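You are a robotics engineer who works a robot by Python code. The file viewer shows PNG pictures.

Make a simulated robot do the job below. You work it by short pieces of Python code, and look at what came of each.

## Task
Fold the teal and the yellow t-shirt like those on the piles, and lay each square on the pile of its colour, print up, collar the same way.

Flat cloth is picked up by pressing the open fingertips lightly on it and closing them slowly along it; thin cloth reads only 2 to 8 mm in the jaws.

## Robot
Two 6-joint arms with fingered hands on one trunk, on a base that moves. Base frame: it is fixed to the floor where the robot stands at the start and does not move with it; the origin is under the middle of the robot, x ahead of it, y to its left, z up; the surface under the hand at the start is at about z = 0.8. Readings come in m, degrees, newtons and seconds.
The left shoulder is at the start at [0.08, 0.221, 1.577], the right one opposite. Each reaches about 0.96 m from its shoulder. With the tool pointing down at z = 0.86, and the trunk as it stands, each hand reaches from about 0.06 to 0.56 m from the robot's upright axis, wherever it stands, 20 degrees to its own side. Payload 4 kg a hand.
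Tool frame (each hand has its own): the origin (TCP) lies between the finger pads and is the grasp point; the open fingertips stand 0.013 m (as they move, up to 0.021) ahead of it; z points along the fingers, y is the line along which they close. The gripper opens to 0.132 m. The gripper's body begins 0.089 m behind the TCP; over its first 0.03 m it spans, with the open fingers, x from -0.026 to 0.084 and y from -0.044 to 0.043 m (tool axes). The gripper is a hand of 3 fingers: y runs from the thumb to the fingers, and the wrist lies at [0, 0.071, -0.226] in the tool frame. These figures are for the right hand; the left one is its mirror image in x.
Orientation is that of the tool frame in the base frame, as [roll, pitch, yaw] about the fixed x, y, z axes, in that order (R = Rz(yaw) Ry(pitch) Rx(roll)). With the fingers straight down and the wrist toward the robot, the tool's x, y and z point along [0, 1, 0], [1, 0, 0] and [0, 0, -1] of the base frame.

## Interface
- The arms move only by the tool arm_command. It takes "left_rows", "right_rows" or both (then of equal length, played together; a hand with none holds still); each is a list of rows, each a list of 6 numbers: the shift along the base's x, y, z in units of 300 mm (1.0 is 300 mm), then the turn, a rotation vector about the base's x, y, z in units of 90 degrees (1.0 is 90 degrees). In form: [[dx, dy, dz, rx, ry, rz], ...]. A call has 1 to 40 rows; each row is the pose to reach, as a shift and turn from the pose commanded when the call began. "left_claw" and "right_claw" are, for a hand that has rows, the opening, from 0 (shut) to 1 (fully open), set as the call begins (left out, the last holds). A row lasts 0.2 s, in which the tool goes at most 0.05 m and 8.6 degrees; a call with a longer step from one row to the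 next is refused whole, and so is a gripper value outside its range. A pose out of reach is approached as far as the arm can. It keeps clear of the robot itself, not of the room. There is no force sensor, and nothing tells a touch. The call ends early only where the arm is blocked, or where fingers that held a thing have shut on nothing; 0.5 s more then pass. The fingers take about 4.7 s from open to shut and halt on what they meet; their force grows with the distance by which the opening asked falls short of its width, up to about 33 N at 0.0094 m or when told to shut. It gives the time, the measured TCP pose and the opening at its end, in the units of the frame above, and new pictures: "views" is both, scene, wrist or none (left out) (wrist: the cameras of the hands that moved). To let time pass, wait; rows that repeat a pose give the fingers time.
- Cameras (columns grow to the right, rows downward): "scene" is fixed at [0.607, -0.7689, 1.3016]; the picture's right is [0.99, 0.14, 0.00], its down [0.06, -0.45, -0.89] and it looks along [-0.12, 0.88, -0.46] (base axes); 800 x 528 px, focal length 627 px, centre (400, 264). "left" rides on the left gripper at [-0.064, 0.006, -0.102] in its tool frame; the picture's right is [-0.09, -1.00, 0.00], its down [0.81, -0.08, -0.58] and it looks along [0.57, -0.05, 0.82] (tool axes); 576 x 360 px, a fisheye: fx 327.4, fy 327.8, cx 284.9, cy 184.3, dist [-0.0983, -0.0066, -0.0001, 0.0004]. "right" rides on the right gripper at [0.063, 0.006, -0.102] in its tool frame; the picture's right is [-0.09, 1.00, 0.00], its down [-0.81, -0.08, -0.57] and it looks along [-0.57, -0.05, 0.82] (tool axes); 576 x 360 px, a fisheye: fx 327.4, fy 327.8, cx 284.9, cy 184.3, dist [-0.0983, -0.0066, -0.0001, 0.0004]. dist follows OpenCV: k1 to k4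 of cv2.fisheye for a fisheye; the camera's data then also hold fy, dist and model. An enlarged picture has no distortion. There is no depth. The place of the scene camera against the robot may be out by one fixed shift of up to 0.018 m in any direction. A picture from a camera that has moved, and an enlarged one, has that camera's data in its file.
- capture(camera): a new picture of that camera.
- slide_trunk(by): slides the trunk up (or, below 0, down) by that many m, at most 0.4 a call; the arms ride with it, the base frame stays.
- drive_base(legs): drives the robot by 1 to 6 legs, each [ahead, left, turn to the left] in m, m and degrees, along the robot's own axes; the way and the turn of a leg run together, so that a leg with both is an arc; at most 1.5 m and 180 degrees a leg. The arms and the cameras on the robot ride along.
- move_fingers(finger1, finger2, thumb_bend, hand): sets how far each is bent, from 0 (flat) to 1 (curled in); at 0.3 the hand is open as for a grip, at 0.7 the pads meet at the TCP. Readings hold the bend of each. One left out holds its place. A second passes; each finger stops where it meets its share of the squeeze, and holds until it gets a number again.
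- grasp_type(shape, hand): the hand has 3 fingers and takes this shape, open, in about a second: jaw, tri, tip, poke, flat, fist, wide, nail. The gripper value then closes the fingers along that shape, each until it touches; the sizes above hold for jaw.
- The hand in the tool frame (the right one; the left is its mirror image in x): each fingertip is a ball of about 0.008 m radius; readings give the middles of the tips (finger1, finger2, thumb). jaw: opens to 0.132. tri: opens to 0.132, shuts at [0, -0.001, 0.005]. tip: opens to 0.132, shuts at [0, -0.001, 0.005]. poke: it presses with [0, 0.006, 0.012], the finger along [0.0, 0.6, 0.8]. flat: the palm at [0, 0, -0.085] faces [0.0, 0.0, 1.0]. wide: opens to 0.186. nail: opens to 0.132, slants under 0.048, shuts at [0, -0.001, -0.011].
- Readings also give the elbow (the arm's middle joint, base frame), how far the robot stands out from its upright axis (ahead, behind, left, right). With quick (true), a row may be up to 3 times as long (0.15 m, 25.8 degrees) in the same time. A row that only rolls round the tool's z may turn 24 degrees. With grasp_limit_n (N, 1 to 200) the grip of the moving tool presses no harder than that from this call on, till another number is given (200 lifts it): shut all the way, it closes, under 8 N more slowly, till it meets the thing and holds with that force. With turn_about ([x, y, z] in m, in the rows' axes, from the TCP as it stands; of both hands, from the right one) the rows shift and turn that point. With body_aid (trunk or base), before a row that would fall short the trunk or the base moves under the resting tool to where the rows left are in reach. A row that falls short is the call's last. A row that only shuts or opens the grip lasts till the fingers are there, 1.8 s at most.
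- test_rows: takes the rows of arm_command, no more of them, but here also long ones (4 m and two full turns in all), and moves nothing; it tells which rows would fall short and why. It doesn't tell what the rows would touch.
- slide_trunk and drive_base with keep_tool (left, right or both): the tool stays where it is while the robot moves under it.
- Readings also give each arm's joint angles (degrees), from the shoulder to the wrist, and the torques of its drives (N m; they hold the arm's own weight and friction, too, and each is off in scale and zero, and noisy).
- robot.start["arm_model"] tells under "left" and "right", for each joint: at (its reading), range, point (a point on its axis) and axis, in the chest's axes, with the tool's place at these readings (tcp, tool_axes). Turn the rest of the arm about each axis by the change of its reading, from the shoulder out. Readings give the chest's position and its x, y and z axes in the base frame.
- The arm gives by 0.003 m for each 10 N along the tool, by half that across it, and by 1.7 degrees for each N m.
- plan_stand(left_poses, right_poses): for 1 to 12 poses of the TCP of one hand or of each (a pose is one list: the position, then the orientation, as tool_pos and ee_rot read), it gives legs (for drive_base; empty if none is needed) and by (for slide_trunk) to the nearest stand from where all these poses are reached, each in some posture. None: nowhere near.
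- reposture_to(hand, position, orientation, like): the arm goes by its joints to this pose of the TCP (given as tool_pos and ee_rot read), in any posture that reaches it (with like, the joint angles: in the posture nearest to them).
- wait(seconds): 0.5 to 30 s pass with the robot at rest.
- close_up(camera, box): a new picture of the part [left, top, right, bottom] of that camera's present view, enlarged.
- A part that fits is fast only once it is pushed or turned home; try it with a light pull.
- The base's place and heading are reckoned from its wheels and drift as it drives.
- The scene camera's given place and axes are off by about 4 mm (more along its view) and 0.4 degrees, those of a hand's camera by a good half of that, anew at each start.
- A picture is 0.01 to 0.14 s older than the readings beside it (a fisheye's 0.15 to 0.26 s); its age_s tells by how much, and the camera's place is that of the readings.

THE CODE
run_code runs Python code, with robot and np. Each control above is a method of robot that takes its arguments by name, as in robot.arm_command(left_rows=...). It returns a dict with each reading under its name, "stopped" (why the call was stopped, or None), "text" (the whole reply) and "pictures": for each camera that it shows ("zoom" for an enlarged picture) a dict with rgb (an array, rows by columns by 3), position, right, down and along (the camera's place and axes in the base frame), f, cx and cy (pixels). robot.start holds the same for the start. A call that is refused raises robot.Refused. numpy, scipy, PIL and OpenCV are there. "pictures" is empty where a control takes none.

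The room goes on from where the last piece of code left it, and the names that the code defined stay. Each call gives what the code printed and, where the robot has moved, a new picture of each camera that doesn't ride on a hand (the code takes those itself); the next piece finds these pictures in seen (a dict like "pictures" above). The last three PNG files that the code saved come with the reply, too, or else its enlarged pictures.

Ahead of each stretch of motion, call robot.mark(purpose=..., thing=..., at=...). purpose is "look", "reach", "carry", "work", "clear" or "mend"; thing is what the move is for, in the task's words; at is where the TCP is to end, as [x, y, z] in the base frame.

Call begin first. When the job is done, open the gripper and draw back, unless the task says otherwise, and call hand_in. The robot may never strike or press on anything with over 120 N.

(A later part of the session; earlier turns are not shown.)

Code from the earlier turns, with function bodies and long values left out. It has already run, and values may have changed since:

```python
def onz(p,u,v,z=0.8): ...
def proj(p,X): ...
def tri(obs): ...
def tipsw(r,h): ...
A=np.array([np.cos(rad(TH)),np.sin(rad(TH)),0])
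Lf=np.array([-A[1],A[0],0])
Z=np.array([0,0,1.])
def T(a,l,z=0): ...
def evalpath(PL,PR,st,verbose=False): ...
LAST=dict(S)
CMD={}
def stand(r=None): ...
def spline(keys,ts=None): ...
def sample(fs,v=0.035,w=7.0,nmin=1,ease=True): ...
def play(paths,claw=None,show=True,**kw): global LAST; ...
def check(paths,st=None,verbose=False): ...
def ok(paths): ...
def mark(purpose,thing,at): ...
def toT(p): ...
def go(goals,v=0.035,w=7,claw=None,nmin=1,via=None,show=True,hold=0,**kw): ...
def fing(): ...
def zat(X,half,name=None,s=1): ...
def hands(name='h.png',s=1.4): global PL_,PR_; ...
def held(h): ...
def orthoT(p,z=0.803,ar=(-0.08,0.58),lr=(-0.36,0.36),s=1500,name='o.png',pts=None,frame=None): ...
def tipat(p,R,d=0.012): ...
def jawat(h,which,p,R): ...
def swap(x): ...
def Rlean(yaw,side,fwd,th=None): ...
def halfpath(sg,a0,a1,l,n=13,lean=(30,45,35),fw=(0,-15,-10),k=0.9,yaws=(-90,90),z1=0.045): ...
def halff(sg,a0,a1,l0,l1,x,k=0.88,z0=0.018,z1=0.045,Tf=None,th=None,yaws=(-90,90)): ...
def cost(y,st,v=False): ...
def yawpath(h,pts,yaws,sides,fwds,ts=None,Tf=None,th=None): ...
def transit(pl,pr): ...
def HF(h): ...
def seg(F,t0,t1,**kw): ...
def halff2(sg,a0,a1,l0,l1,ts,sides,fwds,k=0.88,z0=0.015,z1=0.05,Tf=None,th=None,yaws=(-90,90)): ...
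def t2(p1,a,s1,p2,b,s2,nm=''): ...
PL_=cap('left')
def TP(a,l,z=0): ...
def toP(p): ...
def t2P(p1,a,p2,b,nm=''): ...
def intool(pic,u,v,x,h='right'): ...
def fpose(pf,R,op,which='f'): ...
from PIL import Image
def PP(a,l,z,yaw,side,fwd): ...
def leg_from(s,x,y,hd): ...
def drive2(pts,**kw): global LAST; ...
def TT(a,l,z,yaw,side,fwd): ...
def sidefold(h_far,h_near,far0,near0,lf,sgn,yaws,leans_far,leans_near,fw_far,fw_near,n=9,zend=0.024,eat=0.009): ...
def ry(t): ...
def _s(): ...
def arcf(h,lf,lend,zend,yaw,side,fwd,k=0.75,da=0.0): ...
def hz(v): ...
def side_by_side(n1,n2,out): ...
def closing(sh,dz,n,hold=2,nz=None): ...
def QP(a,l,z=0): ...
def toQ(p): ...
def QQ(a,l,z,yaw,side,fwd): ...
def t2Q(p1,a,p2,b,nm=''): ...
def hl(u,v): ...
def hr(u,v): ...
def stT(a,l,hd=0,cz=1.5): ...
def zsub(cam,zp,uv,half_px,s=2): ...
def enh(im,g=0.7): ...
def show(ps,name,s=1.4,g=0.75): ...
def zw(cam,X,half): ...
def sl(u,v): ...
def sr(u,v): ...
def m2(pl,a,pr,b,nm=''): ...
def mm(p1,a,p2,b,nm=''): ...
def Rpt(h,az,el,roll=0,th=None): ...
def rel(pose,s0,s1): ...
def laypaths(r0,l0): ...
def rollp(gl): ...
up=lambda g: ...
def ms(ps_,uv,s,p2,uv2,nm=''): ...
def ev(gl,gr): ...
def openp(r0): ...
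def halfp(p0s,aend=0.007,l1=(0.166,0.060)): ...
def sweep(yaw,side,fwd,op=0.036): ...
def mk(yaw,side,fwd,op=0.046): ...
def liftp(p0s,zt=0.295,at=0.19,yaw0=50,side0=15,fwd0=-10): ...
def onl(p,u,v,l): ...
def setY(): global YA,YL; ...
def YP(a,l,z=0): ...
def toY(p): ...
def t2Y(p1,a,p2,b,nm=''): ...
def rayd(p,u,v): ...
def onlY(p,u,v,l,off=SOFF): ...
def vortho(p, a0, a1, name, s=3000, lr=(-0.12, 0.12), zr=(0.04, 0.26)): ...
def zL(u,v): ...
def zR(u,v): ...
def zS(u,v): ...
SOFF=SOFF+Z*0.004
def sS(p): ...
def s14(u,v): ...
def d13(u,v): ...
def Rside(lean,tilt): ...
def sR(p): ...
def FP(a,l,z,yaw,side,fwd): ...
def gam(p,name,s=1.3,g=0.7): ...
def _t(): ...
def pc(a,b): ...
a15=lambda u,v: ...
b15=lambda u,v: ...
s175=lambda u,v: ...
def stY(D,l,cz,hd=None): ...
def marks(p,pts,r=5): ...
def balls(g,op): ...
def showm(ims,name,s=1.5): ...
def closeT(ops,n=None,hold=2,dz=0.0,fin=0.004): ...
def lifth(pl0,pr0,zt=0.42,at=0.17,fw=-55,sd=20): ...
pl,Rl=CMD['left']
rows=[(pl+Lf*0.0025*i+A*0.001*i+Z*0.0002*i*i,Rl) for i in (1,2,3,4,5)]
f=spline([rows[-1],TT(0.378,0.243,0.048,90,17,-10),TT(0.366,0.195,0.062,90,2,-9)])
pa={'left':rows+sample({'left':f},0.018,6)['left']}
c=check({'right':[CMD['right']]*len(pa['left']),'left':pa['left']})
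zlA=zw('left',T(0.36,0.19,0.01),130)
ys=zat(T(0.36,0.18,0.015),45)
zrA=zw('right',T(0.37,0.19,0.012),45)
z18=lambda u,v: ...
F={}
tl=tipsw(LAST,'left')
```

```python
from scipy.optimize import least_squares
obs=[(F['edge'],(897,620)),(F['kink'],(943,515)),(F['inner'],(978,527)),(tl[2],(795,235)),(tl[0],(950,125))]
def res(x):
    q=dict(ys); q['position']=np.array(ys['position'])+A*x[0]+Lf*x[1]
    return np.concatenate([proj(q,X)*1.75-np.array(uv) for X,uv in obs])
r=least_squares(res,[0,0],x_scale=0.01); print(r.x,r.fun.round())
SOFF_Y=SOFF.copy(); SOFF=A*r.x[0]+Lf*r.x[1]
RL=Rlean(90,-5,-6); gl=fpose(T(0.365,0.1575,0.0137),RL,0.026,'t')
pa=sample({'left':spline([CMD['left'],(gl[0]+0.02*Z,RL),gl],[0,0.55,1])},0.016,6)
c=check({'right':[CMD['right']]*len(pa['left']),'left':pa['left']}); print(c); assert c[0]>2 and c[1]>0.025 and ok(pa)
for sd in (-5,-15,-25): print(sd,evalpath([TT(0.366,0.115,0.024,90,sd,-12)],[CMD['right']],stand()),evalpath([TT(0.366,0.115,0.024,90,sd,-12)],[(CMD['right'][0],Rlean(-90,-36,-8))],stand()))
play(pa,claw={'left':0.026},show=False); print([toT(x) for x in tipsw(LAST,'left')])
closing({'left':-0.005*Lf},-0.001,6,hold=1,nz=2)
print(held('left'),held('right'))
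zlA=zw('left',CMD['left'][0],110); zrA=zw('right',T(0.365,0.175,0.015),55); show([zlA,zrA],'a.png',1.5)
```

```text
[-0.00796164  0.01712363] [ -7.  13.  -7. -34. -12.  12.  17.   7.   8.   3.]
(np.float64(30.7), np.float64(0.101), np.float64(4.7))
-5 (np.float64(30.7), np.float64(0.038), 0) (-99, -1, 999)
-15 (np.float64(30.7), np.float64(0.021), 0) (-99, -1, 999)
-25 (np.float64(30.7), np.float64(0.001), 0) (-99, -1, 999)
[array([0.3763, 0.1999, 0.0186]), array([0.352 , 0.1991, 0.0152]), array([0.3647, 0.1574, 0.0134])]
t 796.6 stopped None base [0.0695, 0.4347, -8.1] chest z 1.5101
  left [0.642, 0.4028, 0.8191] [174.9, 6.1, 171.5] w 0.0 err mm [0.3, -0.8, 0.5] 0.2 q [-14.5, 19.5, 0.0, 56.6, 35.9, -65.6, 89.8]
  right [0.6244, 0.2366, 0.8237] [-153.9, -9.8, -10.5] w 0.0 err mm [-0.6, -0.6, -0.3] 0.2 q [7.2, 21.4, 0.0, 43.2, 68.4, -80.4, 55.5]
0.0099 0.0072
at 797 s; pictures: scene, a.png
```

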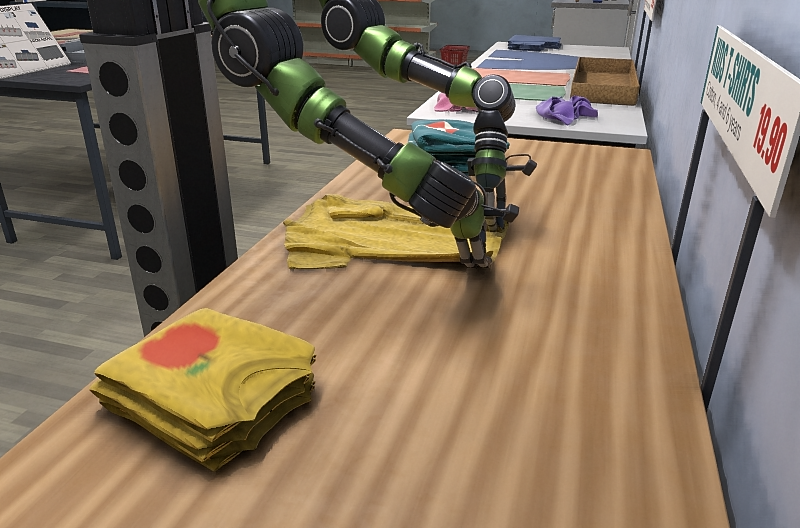

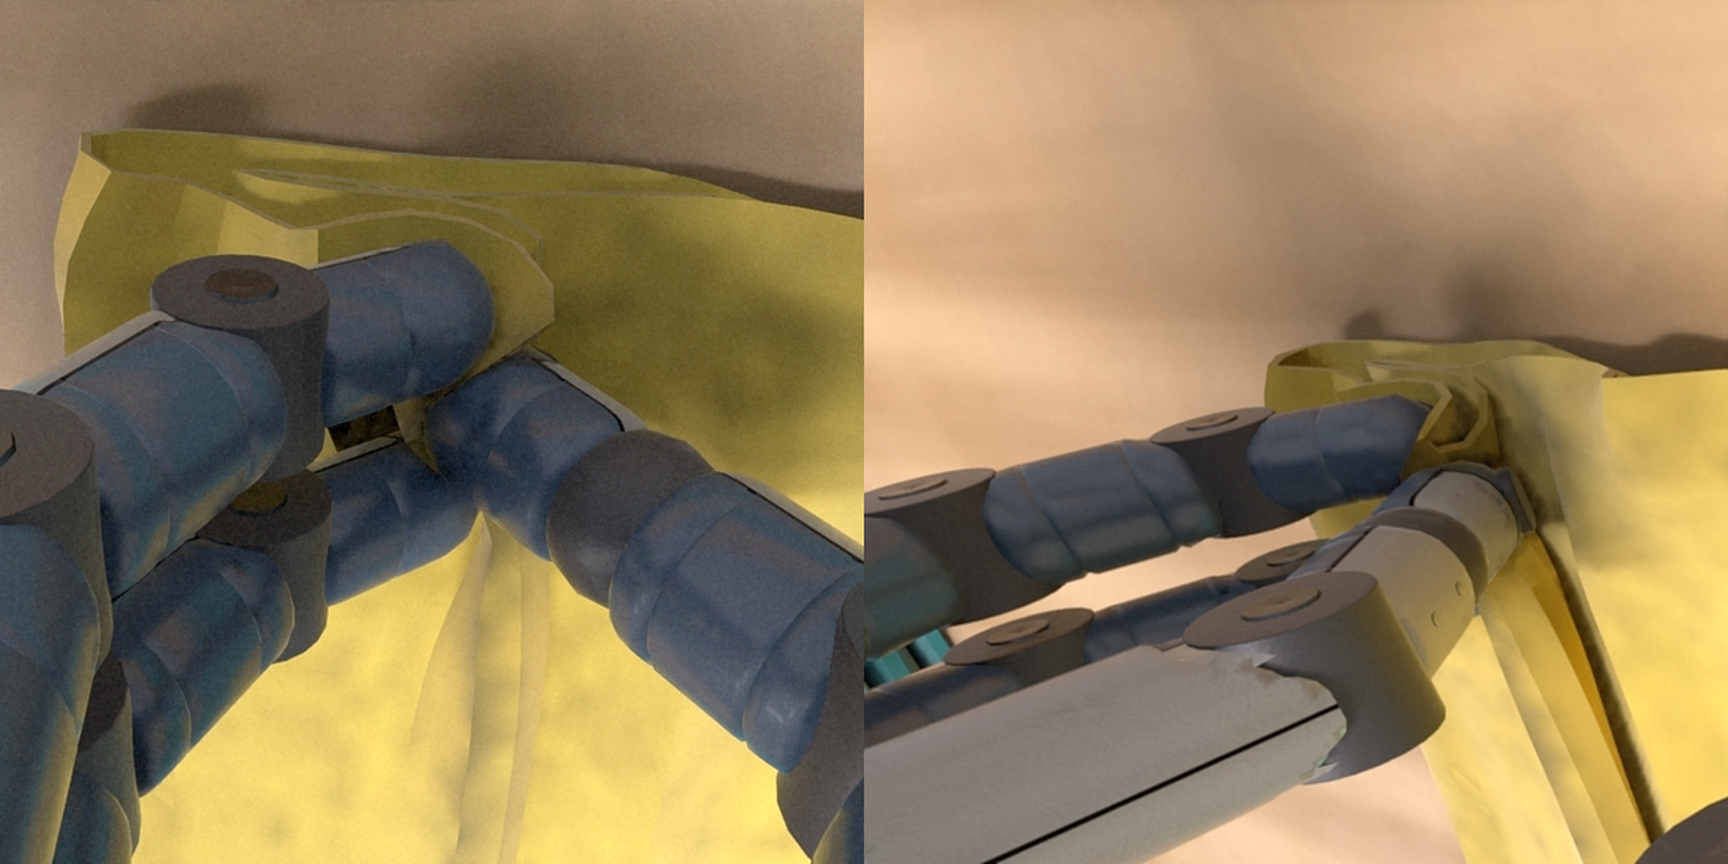

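```python
p0=toT(CMD['left'][0]); print(p0)
fl=yawpath('left',[CMD['left'][0],T(0.366,0.166,0.036),T(0.366,0.142,0.042),T(0.366,0.119,0.026)],[90]*4,[-5,-7,-8,-8],[-6,-8,-10,-10])
pa=sample({'left':fl},0.014,6)
c=check({'right':[CMD['right']]*len(pa['left']),'left':pa['left']}); print(c); assert c[0]>2 and c[1]>0.025 and ok(pa)
mark('work','yellow t-shirt: fold the left side in',pa['left'][-1][0])
play(pa); print(held('left'),held('right'))
hands()
orthoT(PL_,0.808,(0.1,0.42),(-0.02,0.28),2600,'b.png')
ys=zat(T(0.17,0.1,0.02),140); Image.fromarray(enh(ys['rgb'],0.7)).resize((1600,1056),Image.LANCZOS).save('a.png')
```

```text
[0.3645 0.1741 0.0186]
(np.float64(30.7), np.float64(0.04), np.float64(3.2))
t 799.2 stopped None base [0.0695, 0.4347, -8.1] chest z 1.5101
  left [0.6346, 0.3482, 0.8262] [172.1, 10.2, 171.1] w 0.0 err mm [-0.7, -0.7, 0.2] 0.3 q [-22.5, 20.0, 0.0, 57.0, 30.7, -59.0, 96.7]
  right [0.6243, 0.2364, 0.8236] [-153.9, -9.8, -10.5] w 0.0 err mm [-0.7, -0.8, -0.4] 0.2 q [7.2, 21.4, 0.0, 43.2, 68.4, -80.4, 55.5]
0.0099 0.0072
at 799 s; pictures: scene, h.png, b.png, a.png
```

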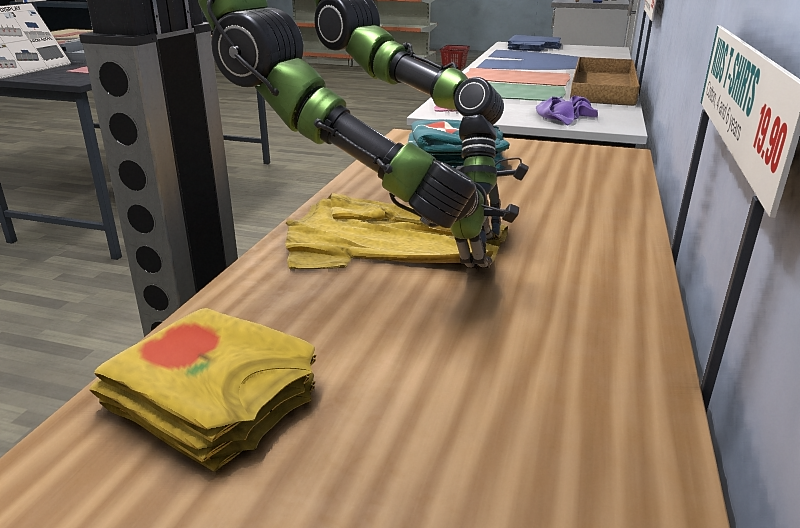

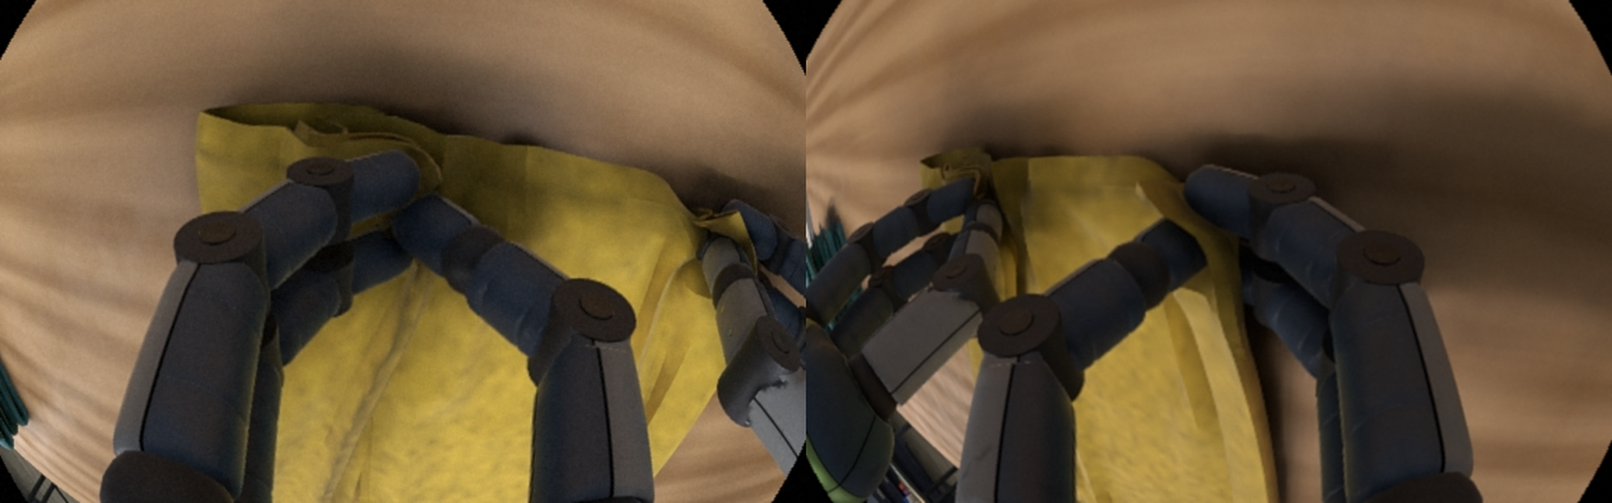

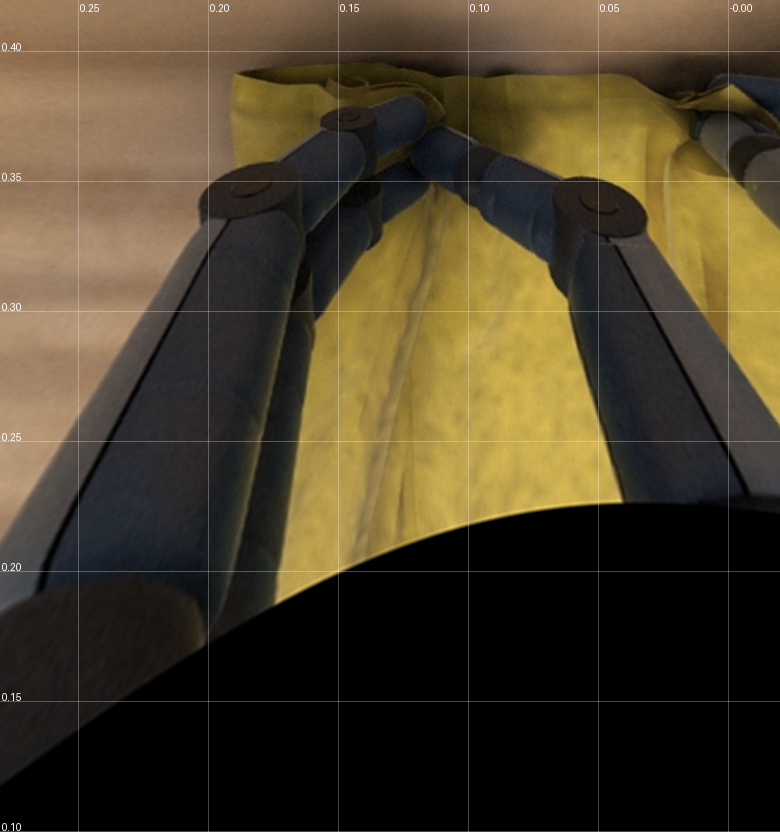

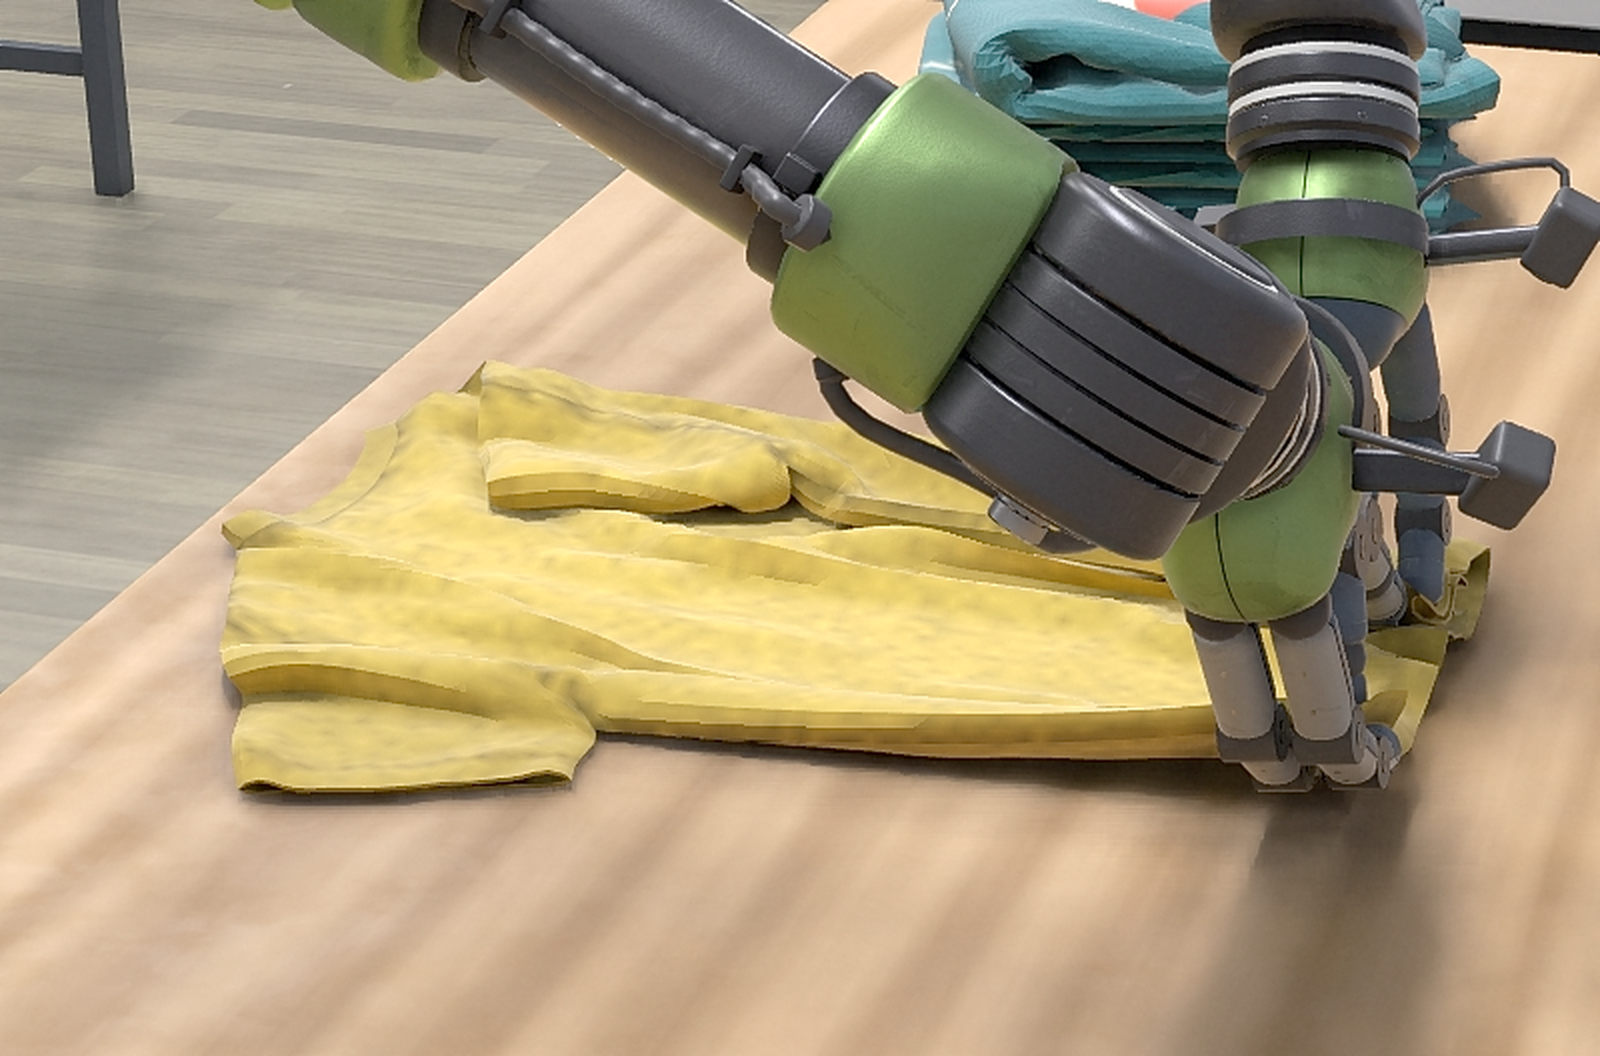

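```python
fl=yawpath('left',[CMD['left'][0],T(0.364,0.155,0.062),T(0.358,0.20,0.092),T(0.354,0.224,0.102)],[90]*4,[-8,0,8,10],[-10,-11,-12,-13])
pa=sample({'left':fl},0.022,6)
c=check({'right':[CMD['right']]*len(pa['left']),'left':pa['left']}); print(c); assert c[0]>2 and c[1]>0.025 and ok(pa)
mark('mend','yellow t-shirt: draw the pleat out',pa['left'][-1][0])
play(pa); print(held('left'),held('right'))
hands()
ys=zat(T(0.17,0.1,0.02),140); Image.fromarray(enh(ys['rgb'],0.7)).resize((1600,1056),Image.LANCZOS).save('a.png')
```

```text
(np.float64(28.5), np.float64(0.05), np.float64(6.2))
t 801.2 stopped None base [0.0695, 0.4347, -8.1] chest z 1.5101
  left [0.6382, 0.4544, 0.9021] [-169.5, 12.8, 172.8] w 0.0 err mm [-0.4, -0.1, 0.1] 0.4 q [-1.5, 8.2, 0.0, 81.9, 50.9, -80.0, 81.6]
  right [0.6245, 0.2367, 0.8236] [-154.0, -9.8, -10.5] w 0.0 err mm [-0.5, -0.5, -0.4] 0.3 q [7.2, 21.5, 0.0, 43.1, 68.4, -80.4, 55.5]
0.0099 0.0072
at 801 s; pictures: scene, h.png, a.png
```

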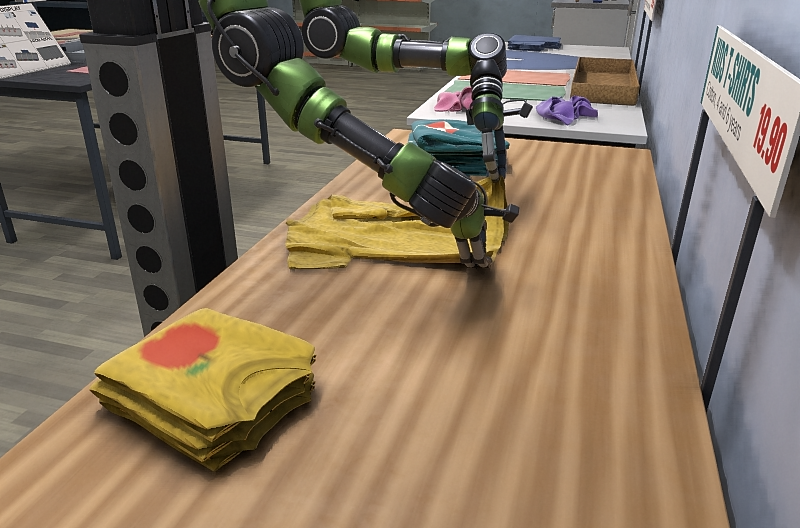

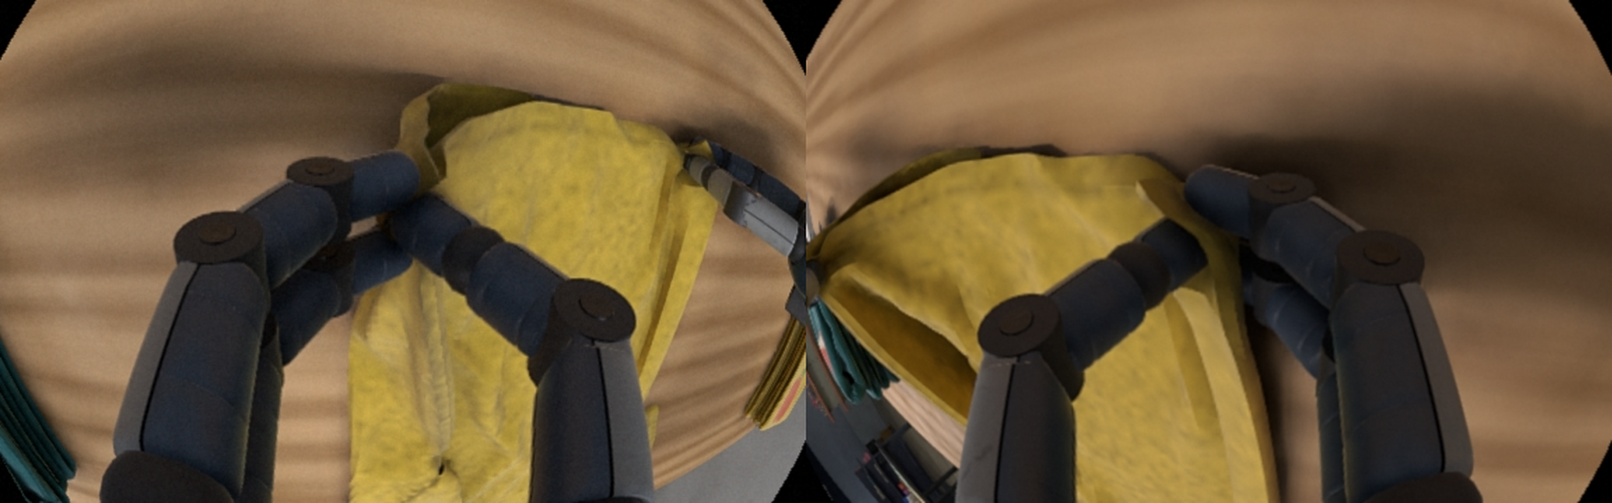

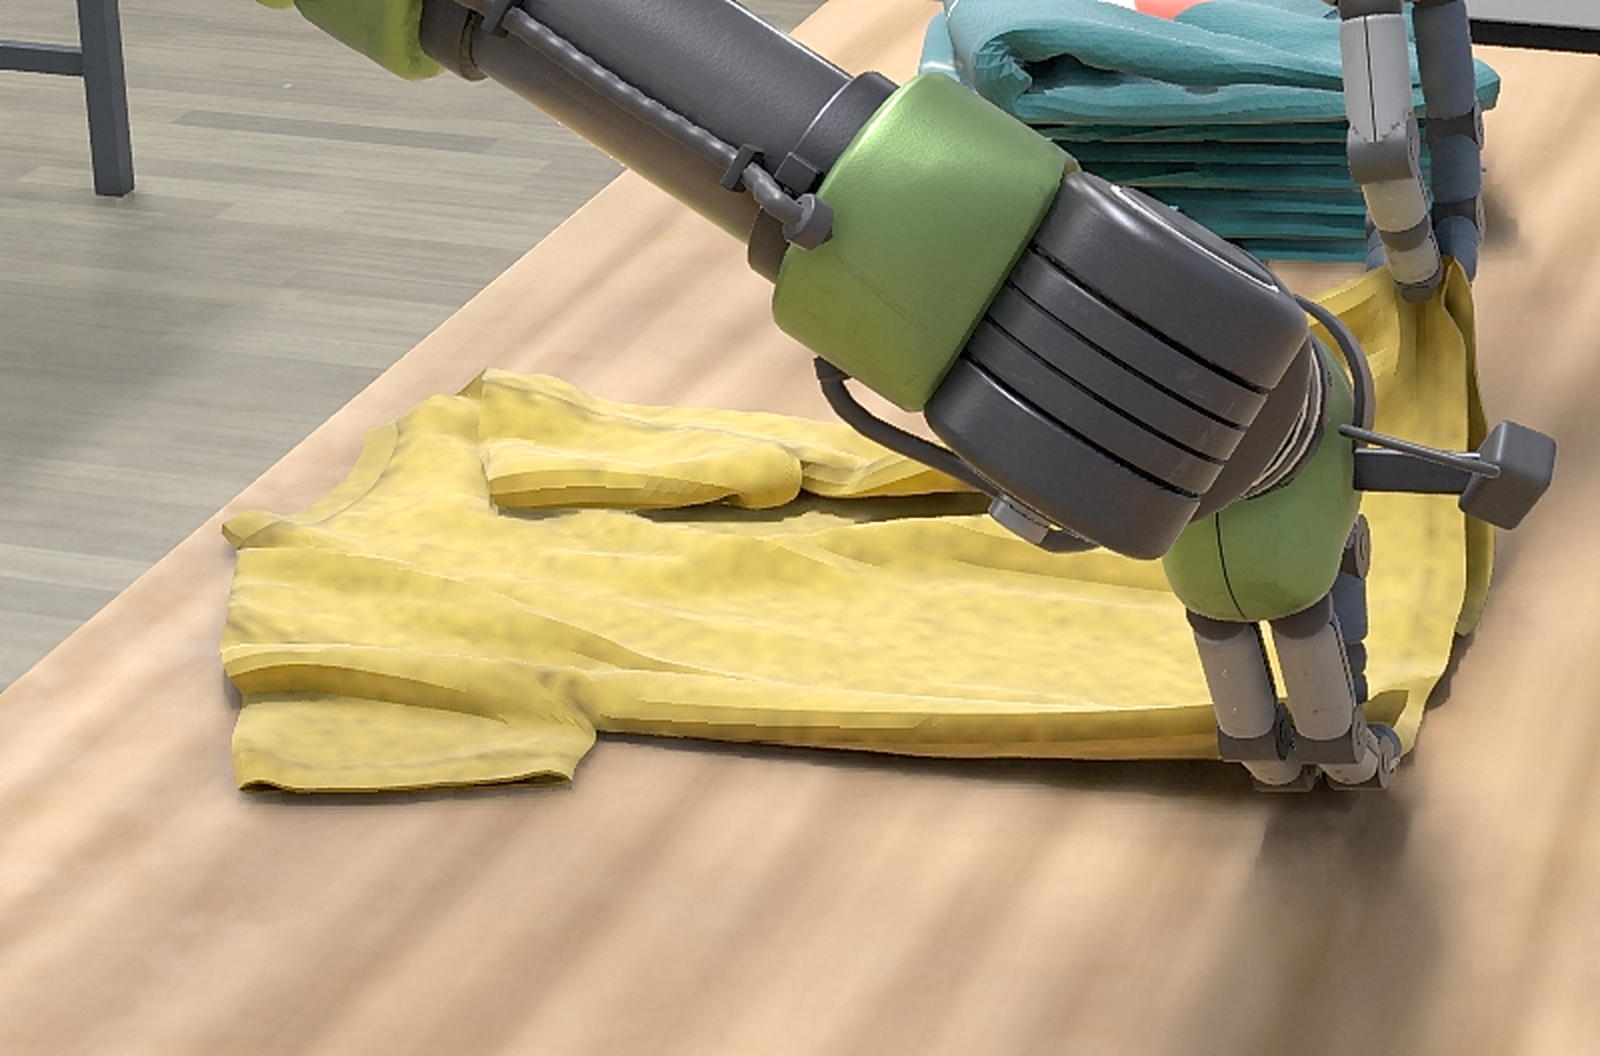

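```python
fl=yawpath('left',[CMD['left'][0],T(0.358,0.212,0.083),T(0.363,0.178,0.067),T(0.367,0.146,0.047),T(0.368,0.128,0.024)],[90]*5,[10,4,-5,-11,-14],[-13,-12,-11,-10,-10])
pa=sample({'left':fl},0.018,6)
c=check({'right':[CMD['right']]*len(pa['left']),'left':pa['left']}); print(c); assert c[0]>2 and c[1]>0.025 and ok(pa)
mark('work','yellow t-shirt: fold the left side in',pa['left'][-1][0])
play(pa); print(held('left'),held('right'))
hands()
orthoT(PL_,0.808,(0.1,0.42),(-0.02,0.28),2600,'b.png')
ys=zat(T(0.17,0.1,0.02),140); Image.fromarray(enh(ys['rgb'],0.7)).resize((1600,1056),Image.LANCZOS).save('a.png')
```

```text
(np.float64(29.3), np.float64(0.036), np.float64(5.2))
t 803.6 stopped None base [0.0695, 0.4347, -8.1] chest z 1.5101
  left [0.6373, 0.3574, 0.8242] [165.8, 10.0, 170.3] w 0.0 err mm [-1.3, -0.1, 0.2] 0.2 q [-24.1, 21.5, 0.0, 55.0, 23.5, -59.2, 101.0]
  right [0.6242, 0.2365, 0.8236] [-153.9, -9.8, -10.5] w 0.0 err mm [-0.8, -0.7, -0.4] 0.2 q [7.2, 21.4, 0.0, 43.3, 68.4, -80.4, 55.5]
0.0099 0.0072
at 804 s; pictures: scene, h.png, b.png, a.png
```

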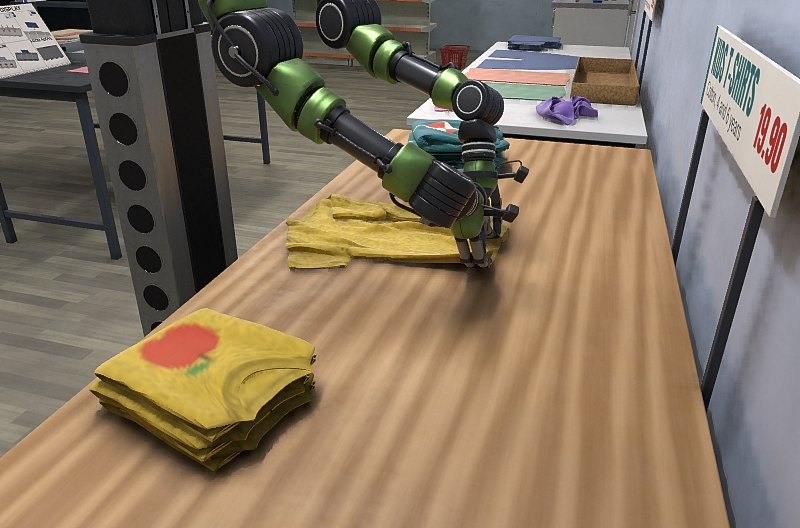

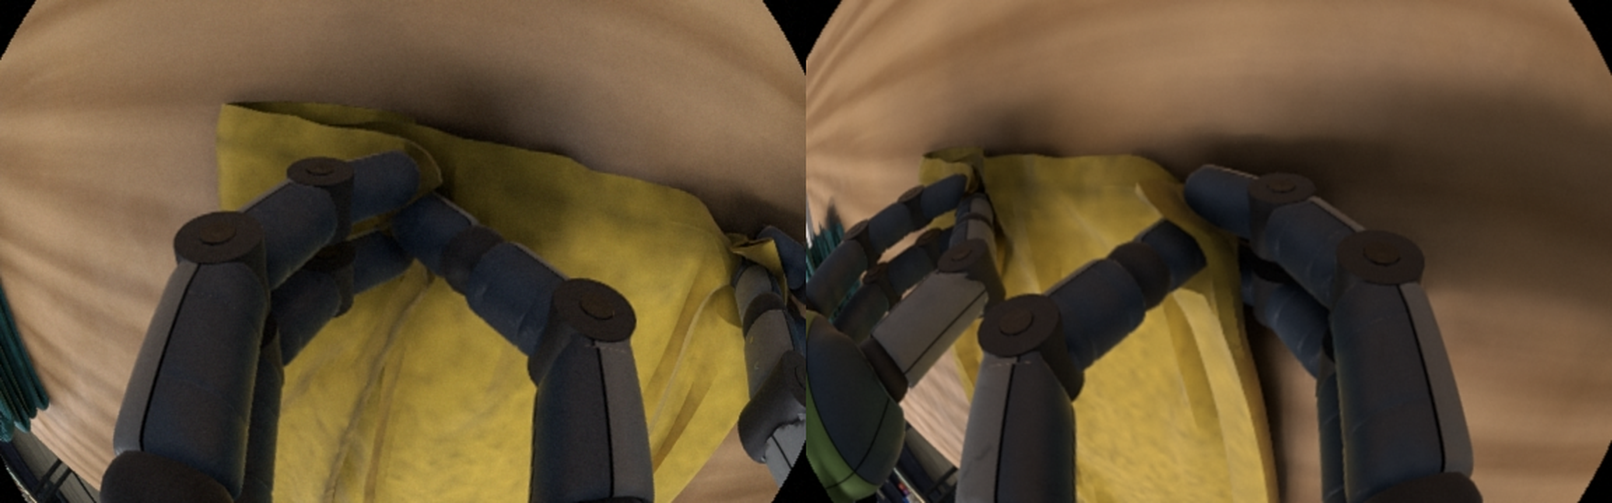

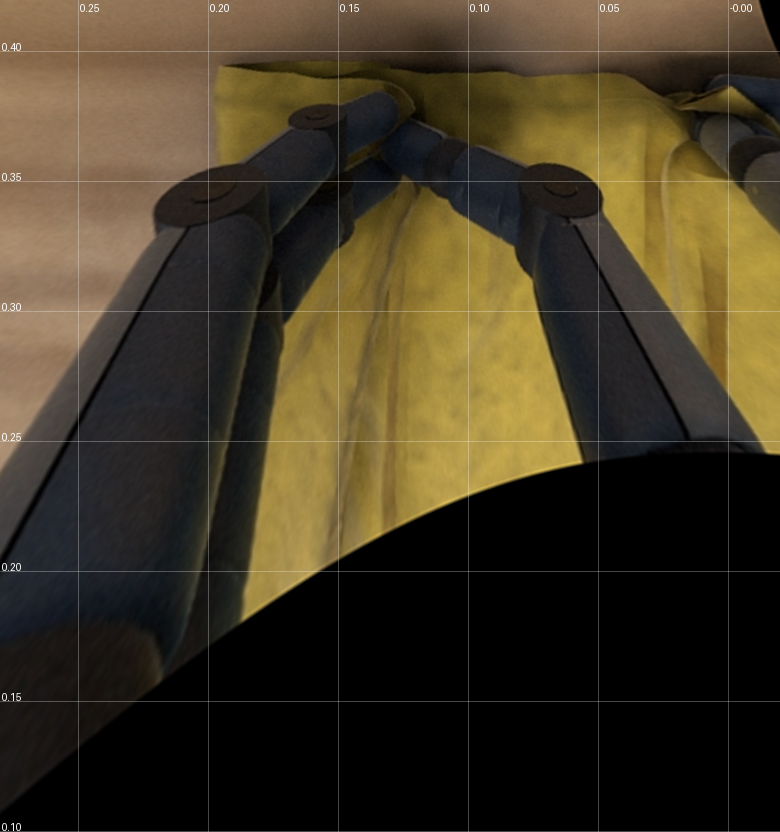

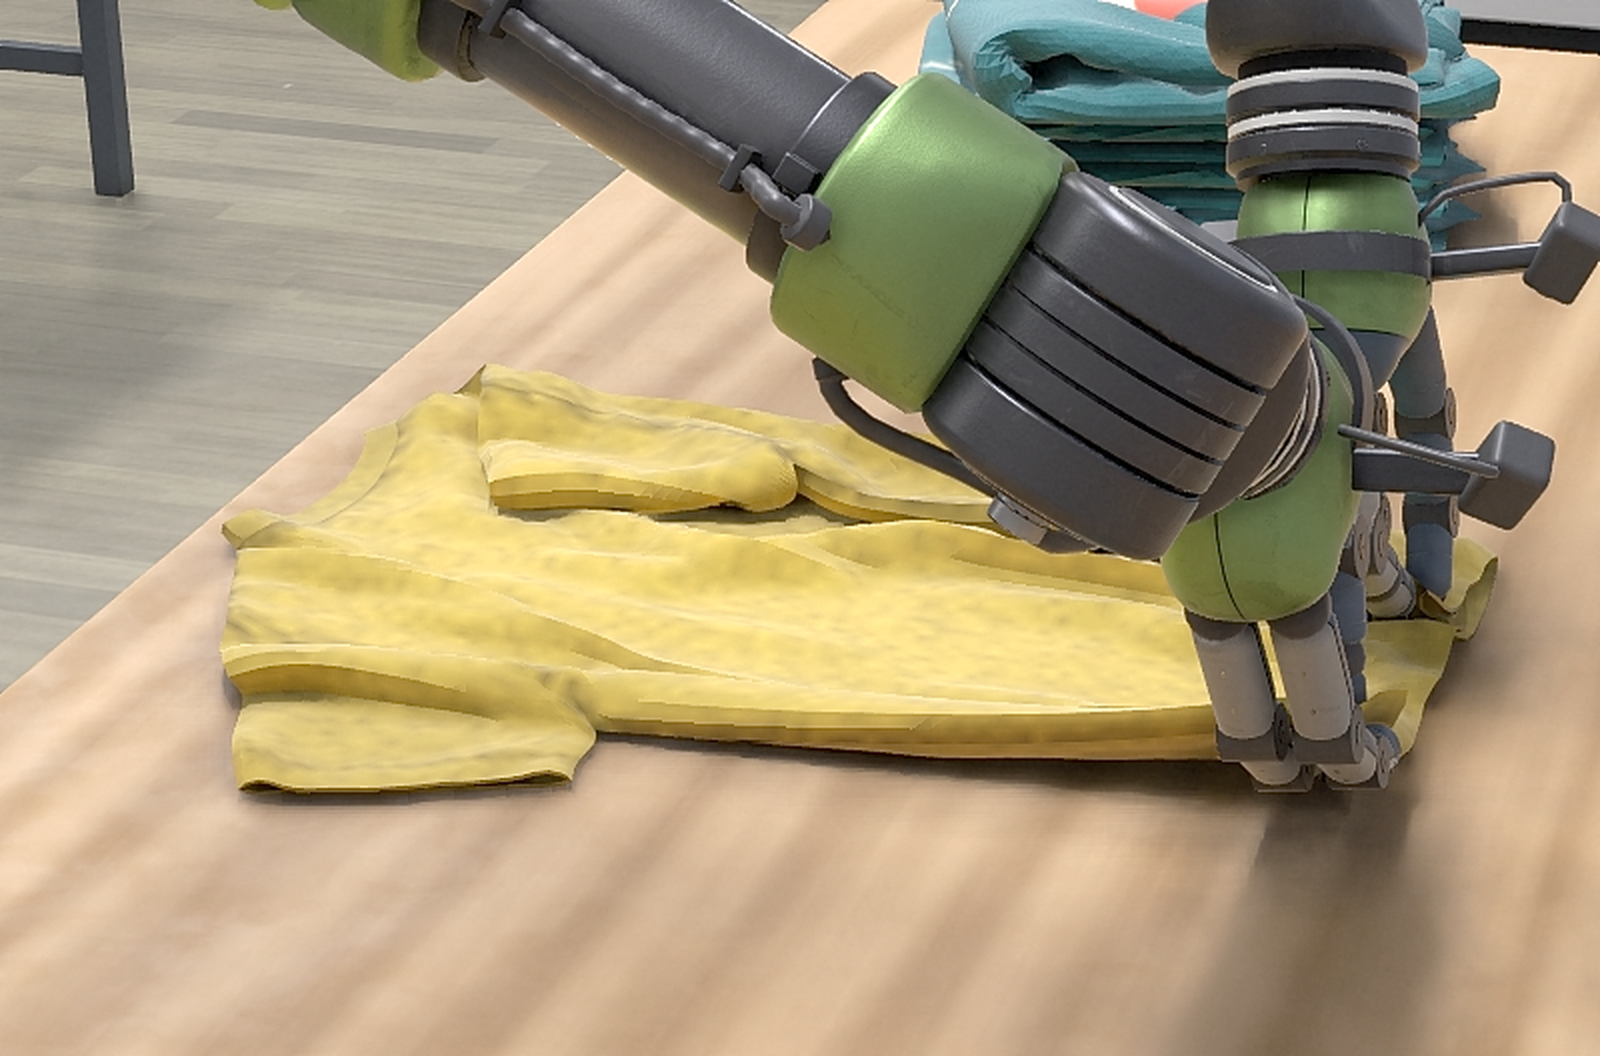

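```python
pl,Rl=CMD['left']
rows=[(pl-Lf*0.001*i+Z*0.0005*i*i,Rl) for i in (1,2,3,4)]
f=yawpath('left',[rows[-1][0],T(0.362,0.128,0.065),T(0.24,0.16,0.125),T(0.085,0.165,0.115)],[90,90,88,86],[-14,-8,6,8],[-10,-10,-12,-10],ts=[0,0.15,0.58,1])
pa={'left':rows+sample({'left':f},0.035,7)['left']}
c=check({'right':[CMD['right']]*len(pa['left']),'left':pa['left']}); print(c); assert c[0]>2 and c[1]>0.025 and ok(pa)
mark('reach','yellow t-shirt: left cuff',T(0.07,0.16,0.025))
play(pa,claw={'left':0.03}); print(held('right'))
hands()
orthoT(PL_,0.812,(-0.07,0.22),(-0.10,0.28),2600,'b.png')
ys=zat(T(0.07,0.17,0.02),55); Image.fromarray(enh(ys['rgb'],0.8)).resize((1400,924),Image.LANCZOS).save('a.png')
```

```text
(np.float64(25.1), np.float64(0.033), np.float64(11.6))
t 807.1 stopped None base [0.0695, 0.4347, -8.1] chest z 1.5101
  left [0.3638, 0.4349, 0.9157] [-172.7, 10.6, 168.4] w 0.0304 err mm [-0.1, -0.1, 0.7] 0.1 q [-23.3, -28.6, 0.0, 119.0, 44.2, -68.9, 96.4]
  right [0.6242, 0.2369, 0.8239] [-154.0, -9.8, -10.5] w 0.0 err mm [-0.8, -0.3, -0.1] 0.3 q [7.2, 21.8, 0.0, 42.6, 68.4, -80.3, 55.3]
0.0072
at 807 s; pictures: scene, h.png, b.png, a.png
```

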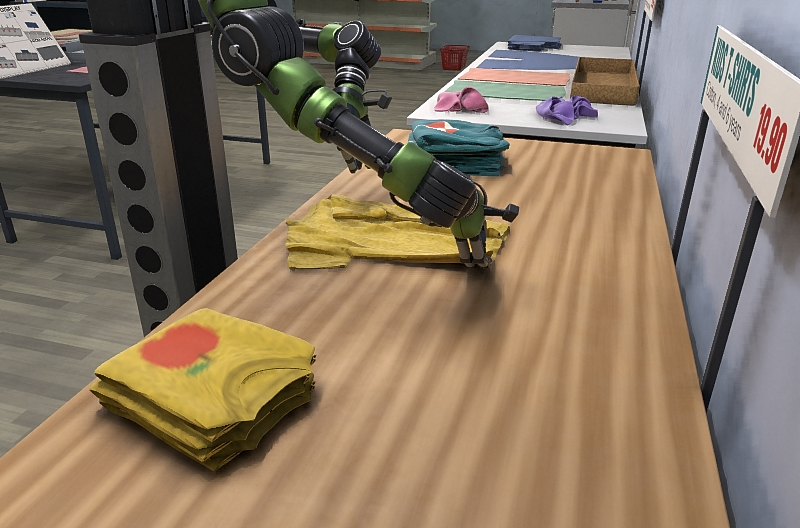

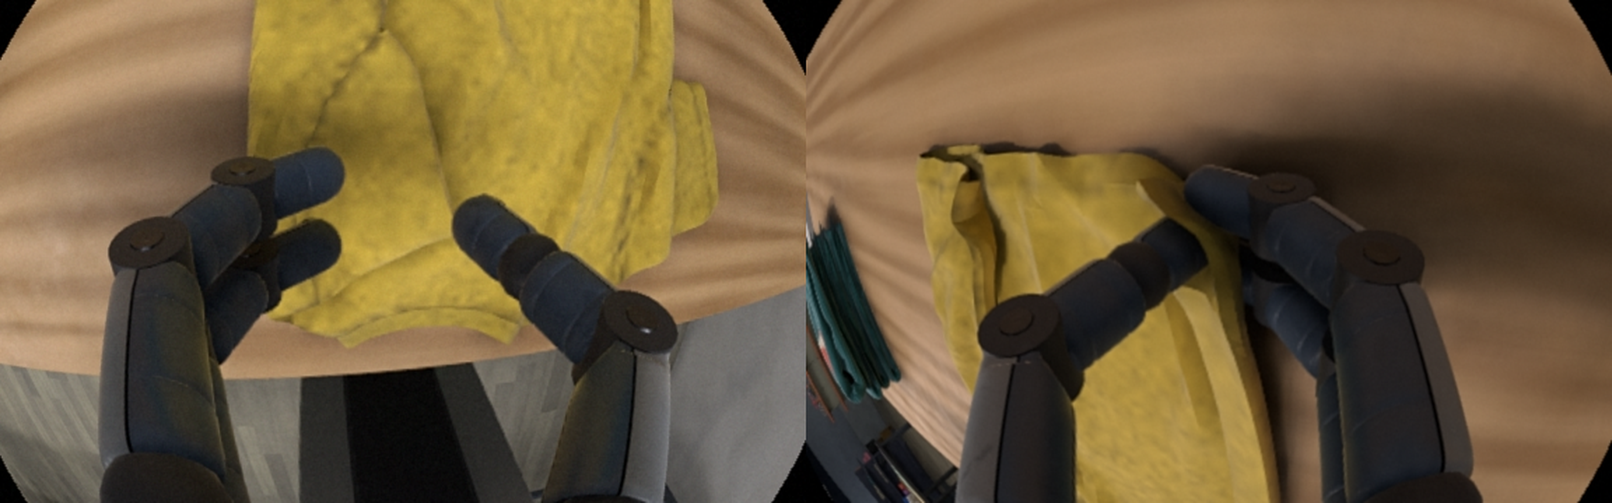

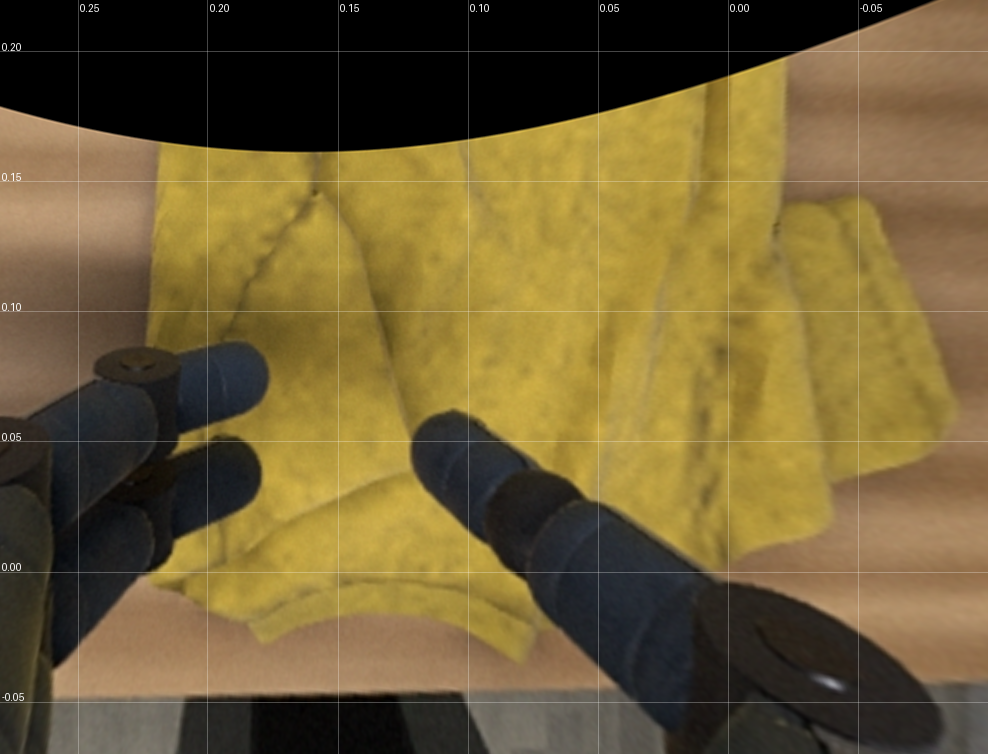

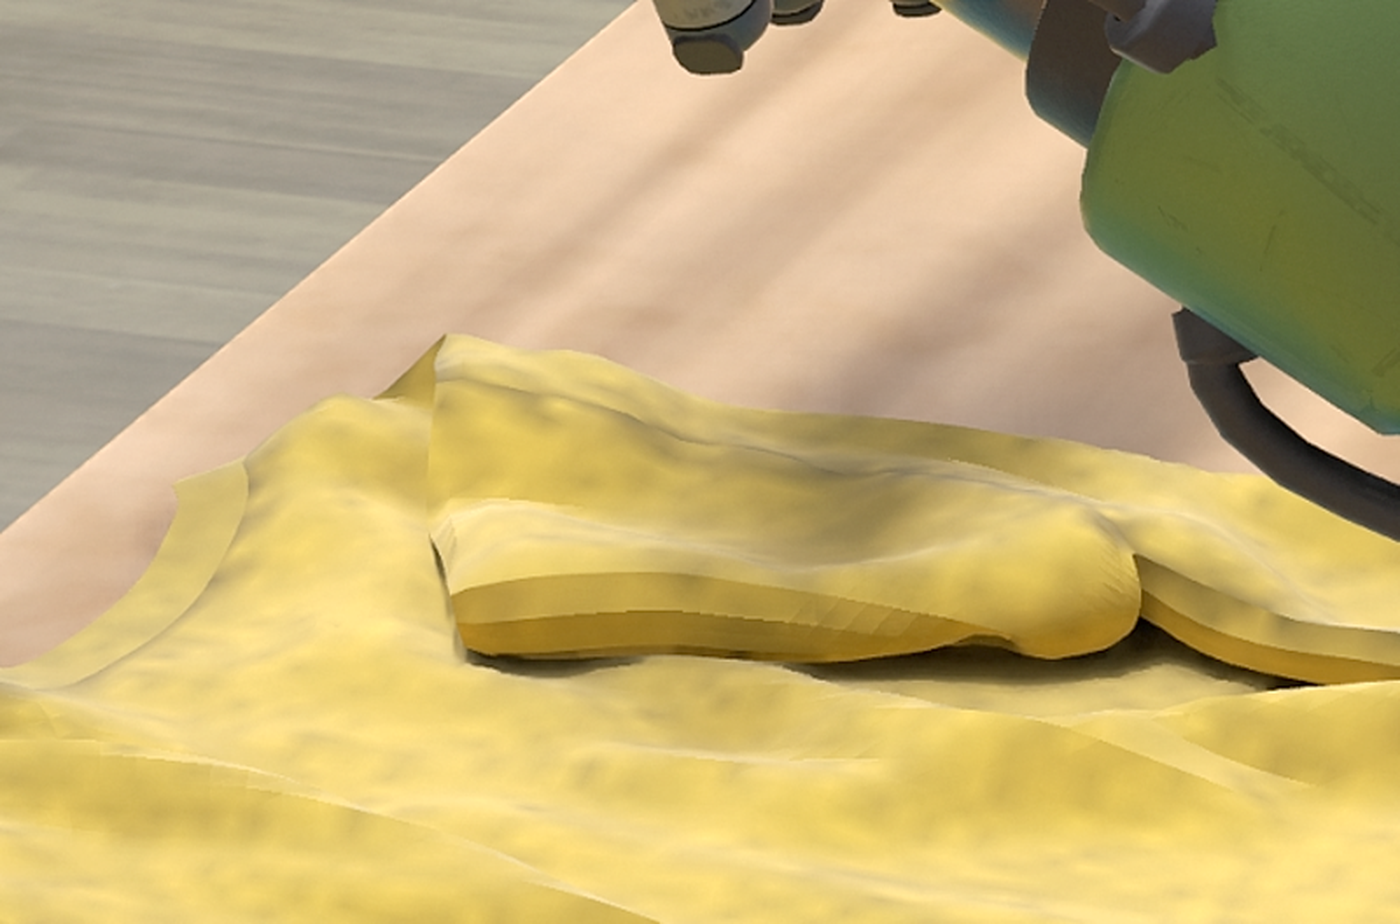

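```python
zlA=zw('left',T(0.09,-0.05,0.008),60); show([zlA],'a.png',1.7)
ys=zat(T(0.08,-0.05,0.01),55); Image.fromarray(enh(ys['rgb'],0.8)).resize((1400,924),Image.LANCZOS).save('b.png')
st=stand()
def ev(gl,gr,cz=None): return tuple(round(float(x),3) for x in evalpath([gl],[gr],(*st[:3],cz or st[3]))[:2])
for cz in (1.51,1.495):
  for sr_,fr_ in ((-26,-10),(-30,-10),(-33,-8),(-35,-5),(-35,-10)):
    gr2=(CMD['right'][0],Rlean(-90,sr_,fr_))
    print(cz,sr_,fr_,[ev(fpose(T(0.09,-0.084,0.0085),Rlean(yw,sd,-4),0.03,'t'),gr2,cz) for yw,sd in ((90,-3),(98,-3),(104,-3))])
```

```text
1.51 -26 -10 [(10.6, 0.051), (0.8, 0.054), (-6.7, 0.056)]
1.51 -30 -10 [(10.6, 0.062), (0.8, 0.066), (-6.7, 0.069)]
1.51 -33 -8 [(10.6, 0.086), (0.8, 0.091), (-6.7, 0.094)]
1.51 -35 -5 [(-99.0, -1.0), (-99.0, -1.0), (-99.0, -1.0)]
1.51 -35 -10 [(7.2, 0.092), (0.8, 0.097), (-6.7, 0.101)]
1.495 -26 -10 [(10.0, 0.039), (0.3, 0.041), (-7.1, 0.042)]
1.495 -30 -10 [(10.0, 0.048), (0.3, 0.05), (-7.1, 0.049)]
1.495 -33 -8 [(10.0, 0.062), (0.3, 0.063), (-7.1, 0.063)]
1.495 -35 -5 [(10.0, 0.086), (0.3, 0.089), (-7.1, 0.09)]
1.495 -35 -10 [(10.0, 0.063), (0.3, 0.065), (-7.1, 0.065)]
at 807 s; pictures: a.png, b.png
```

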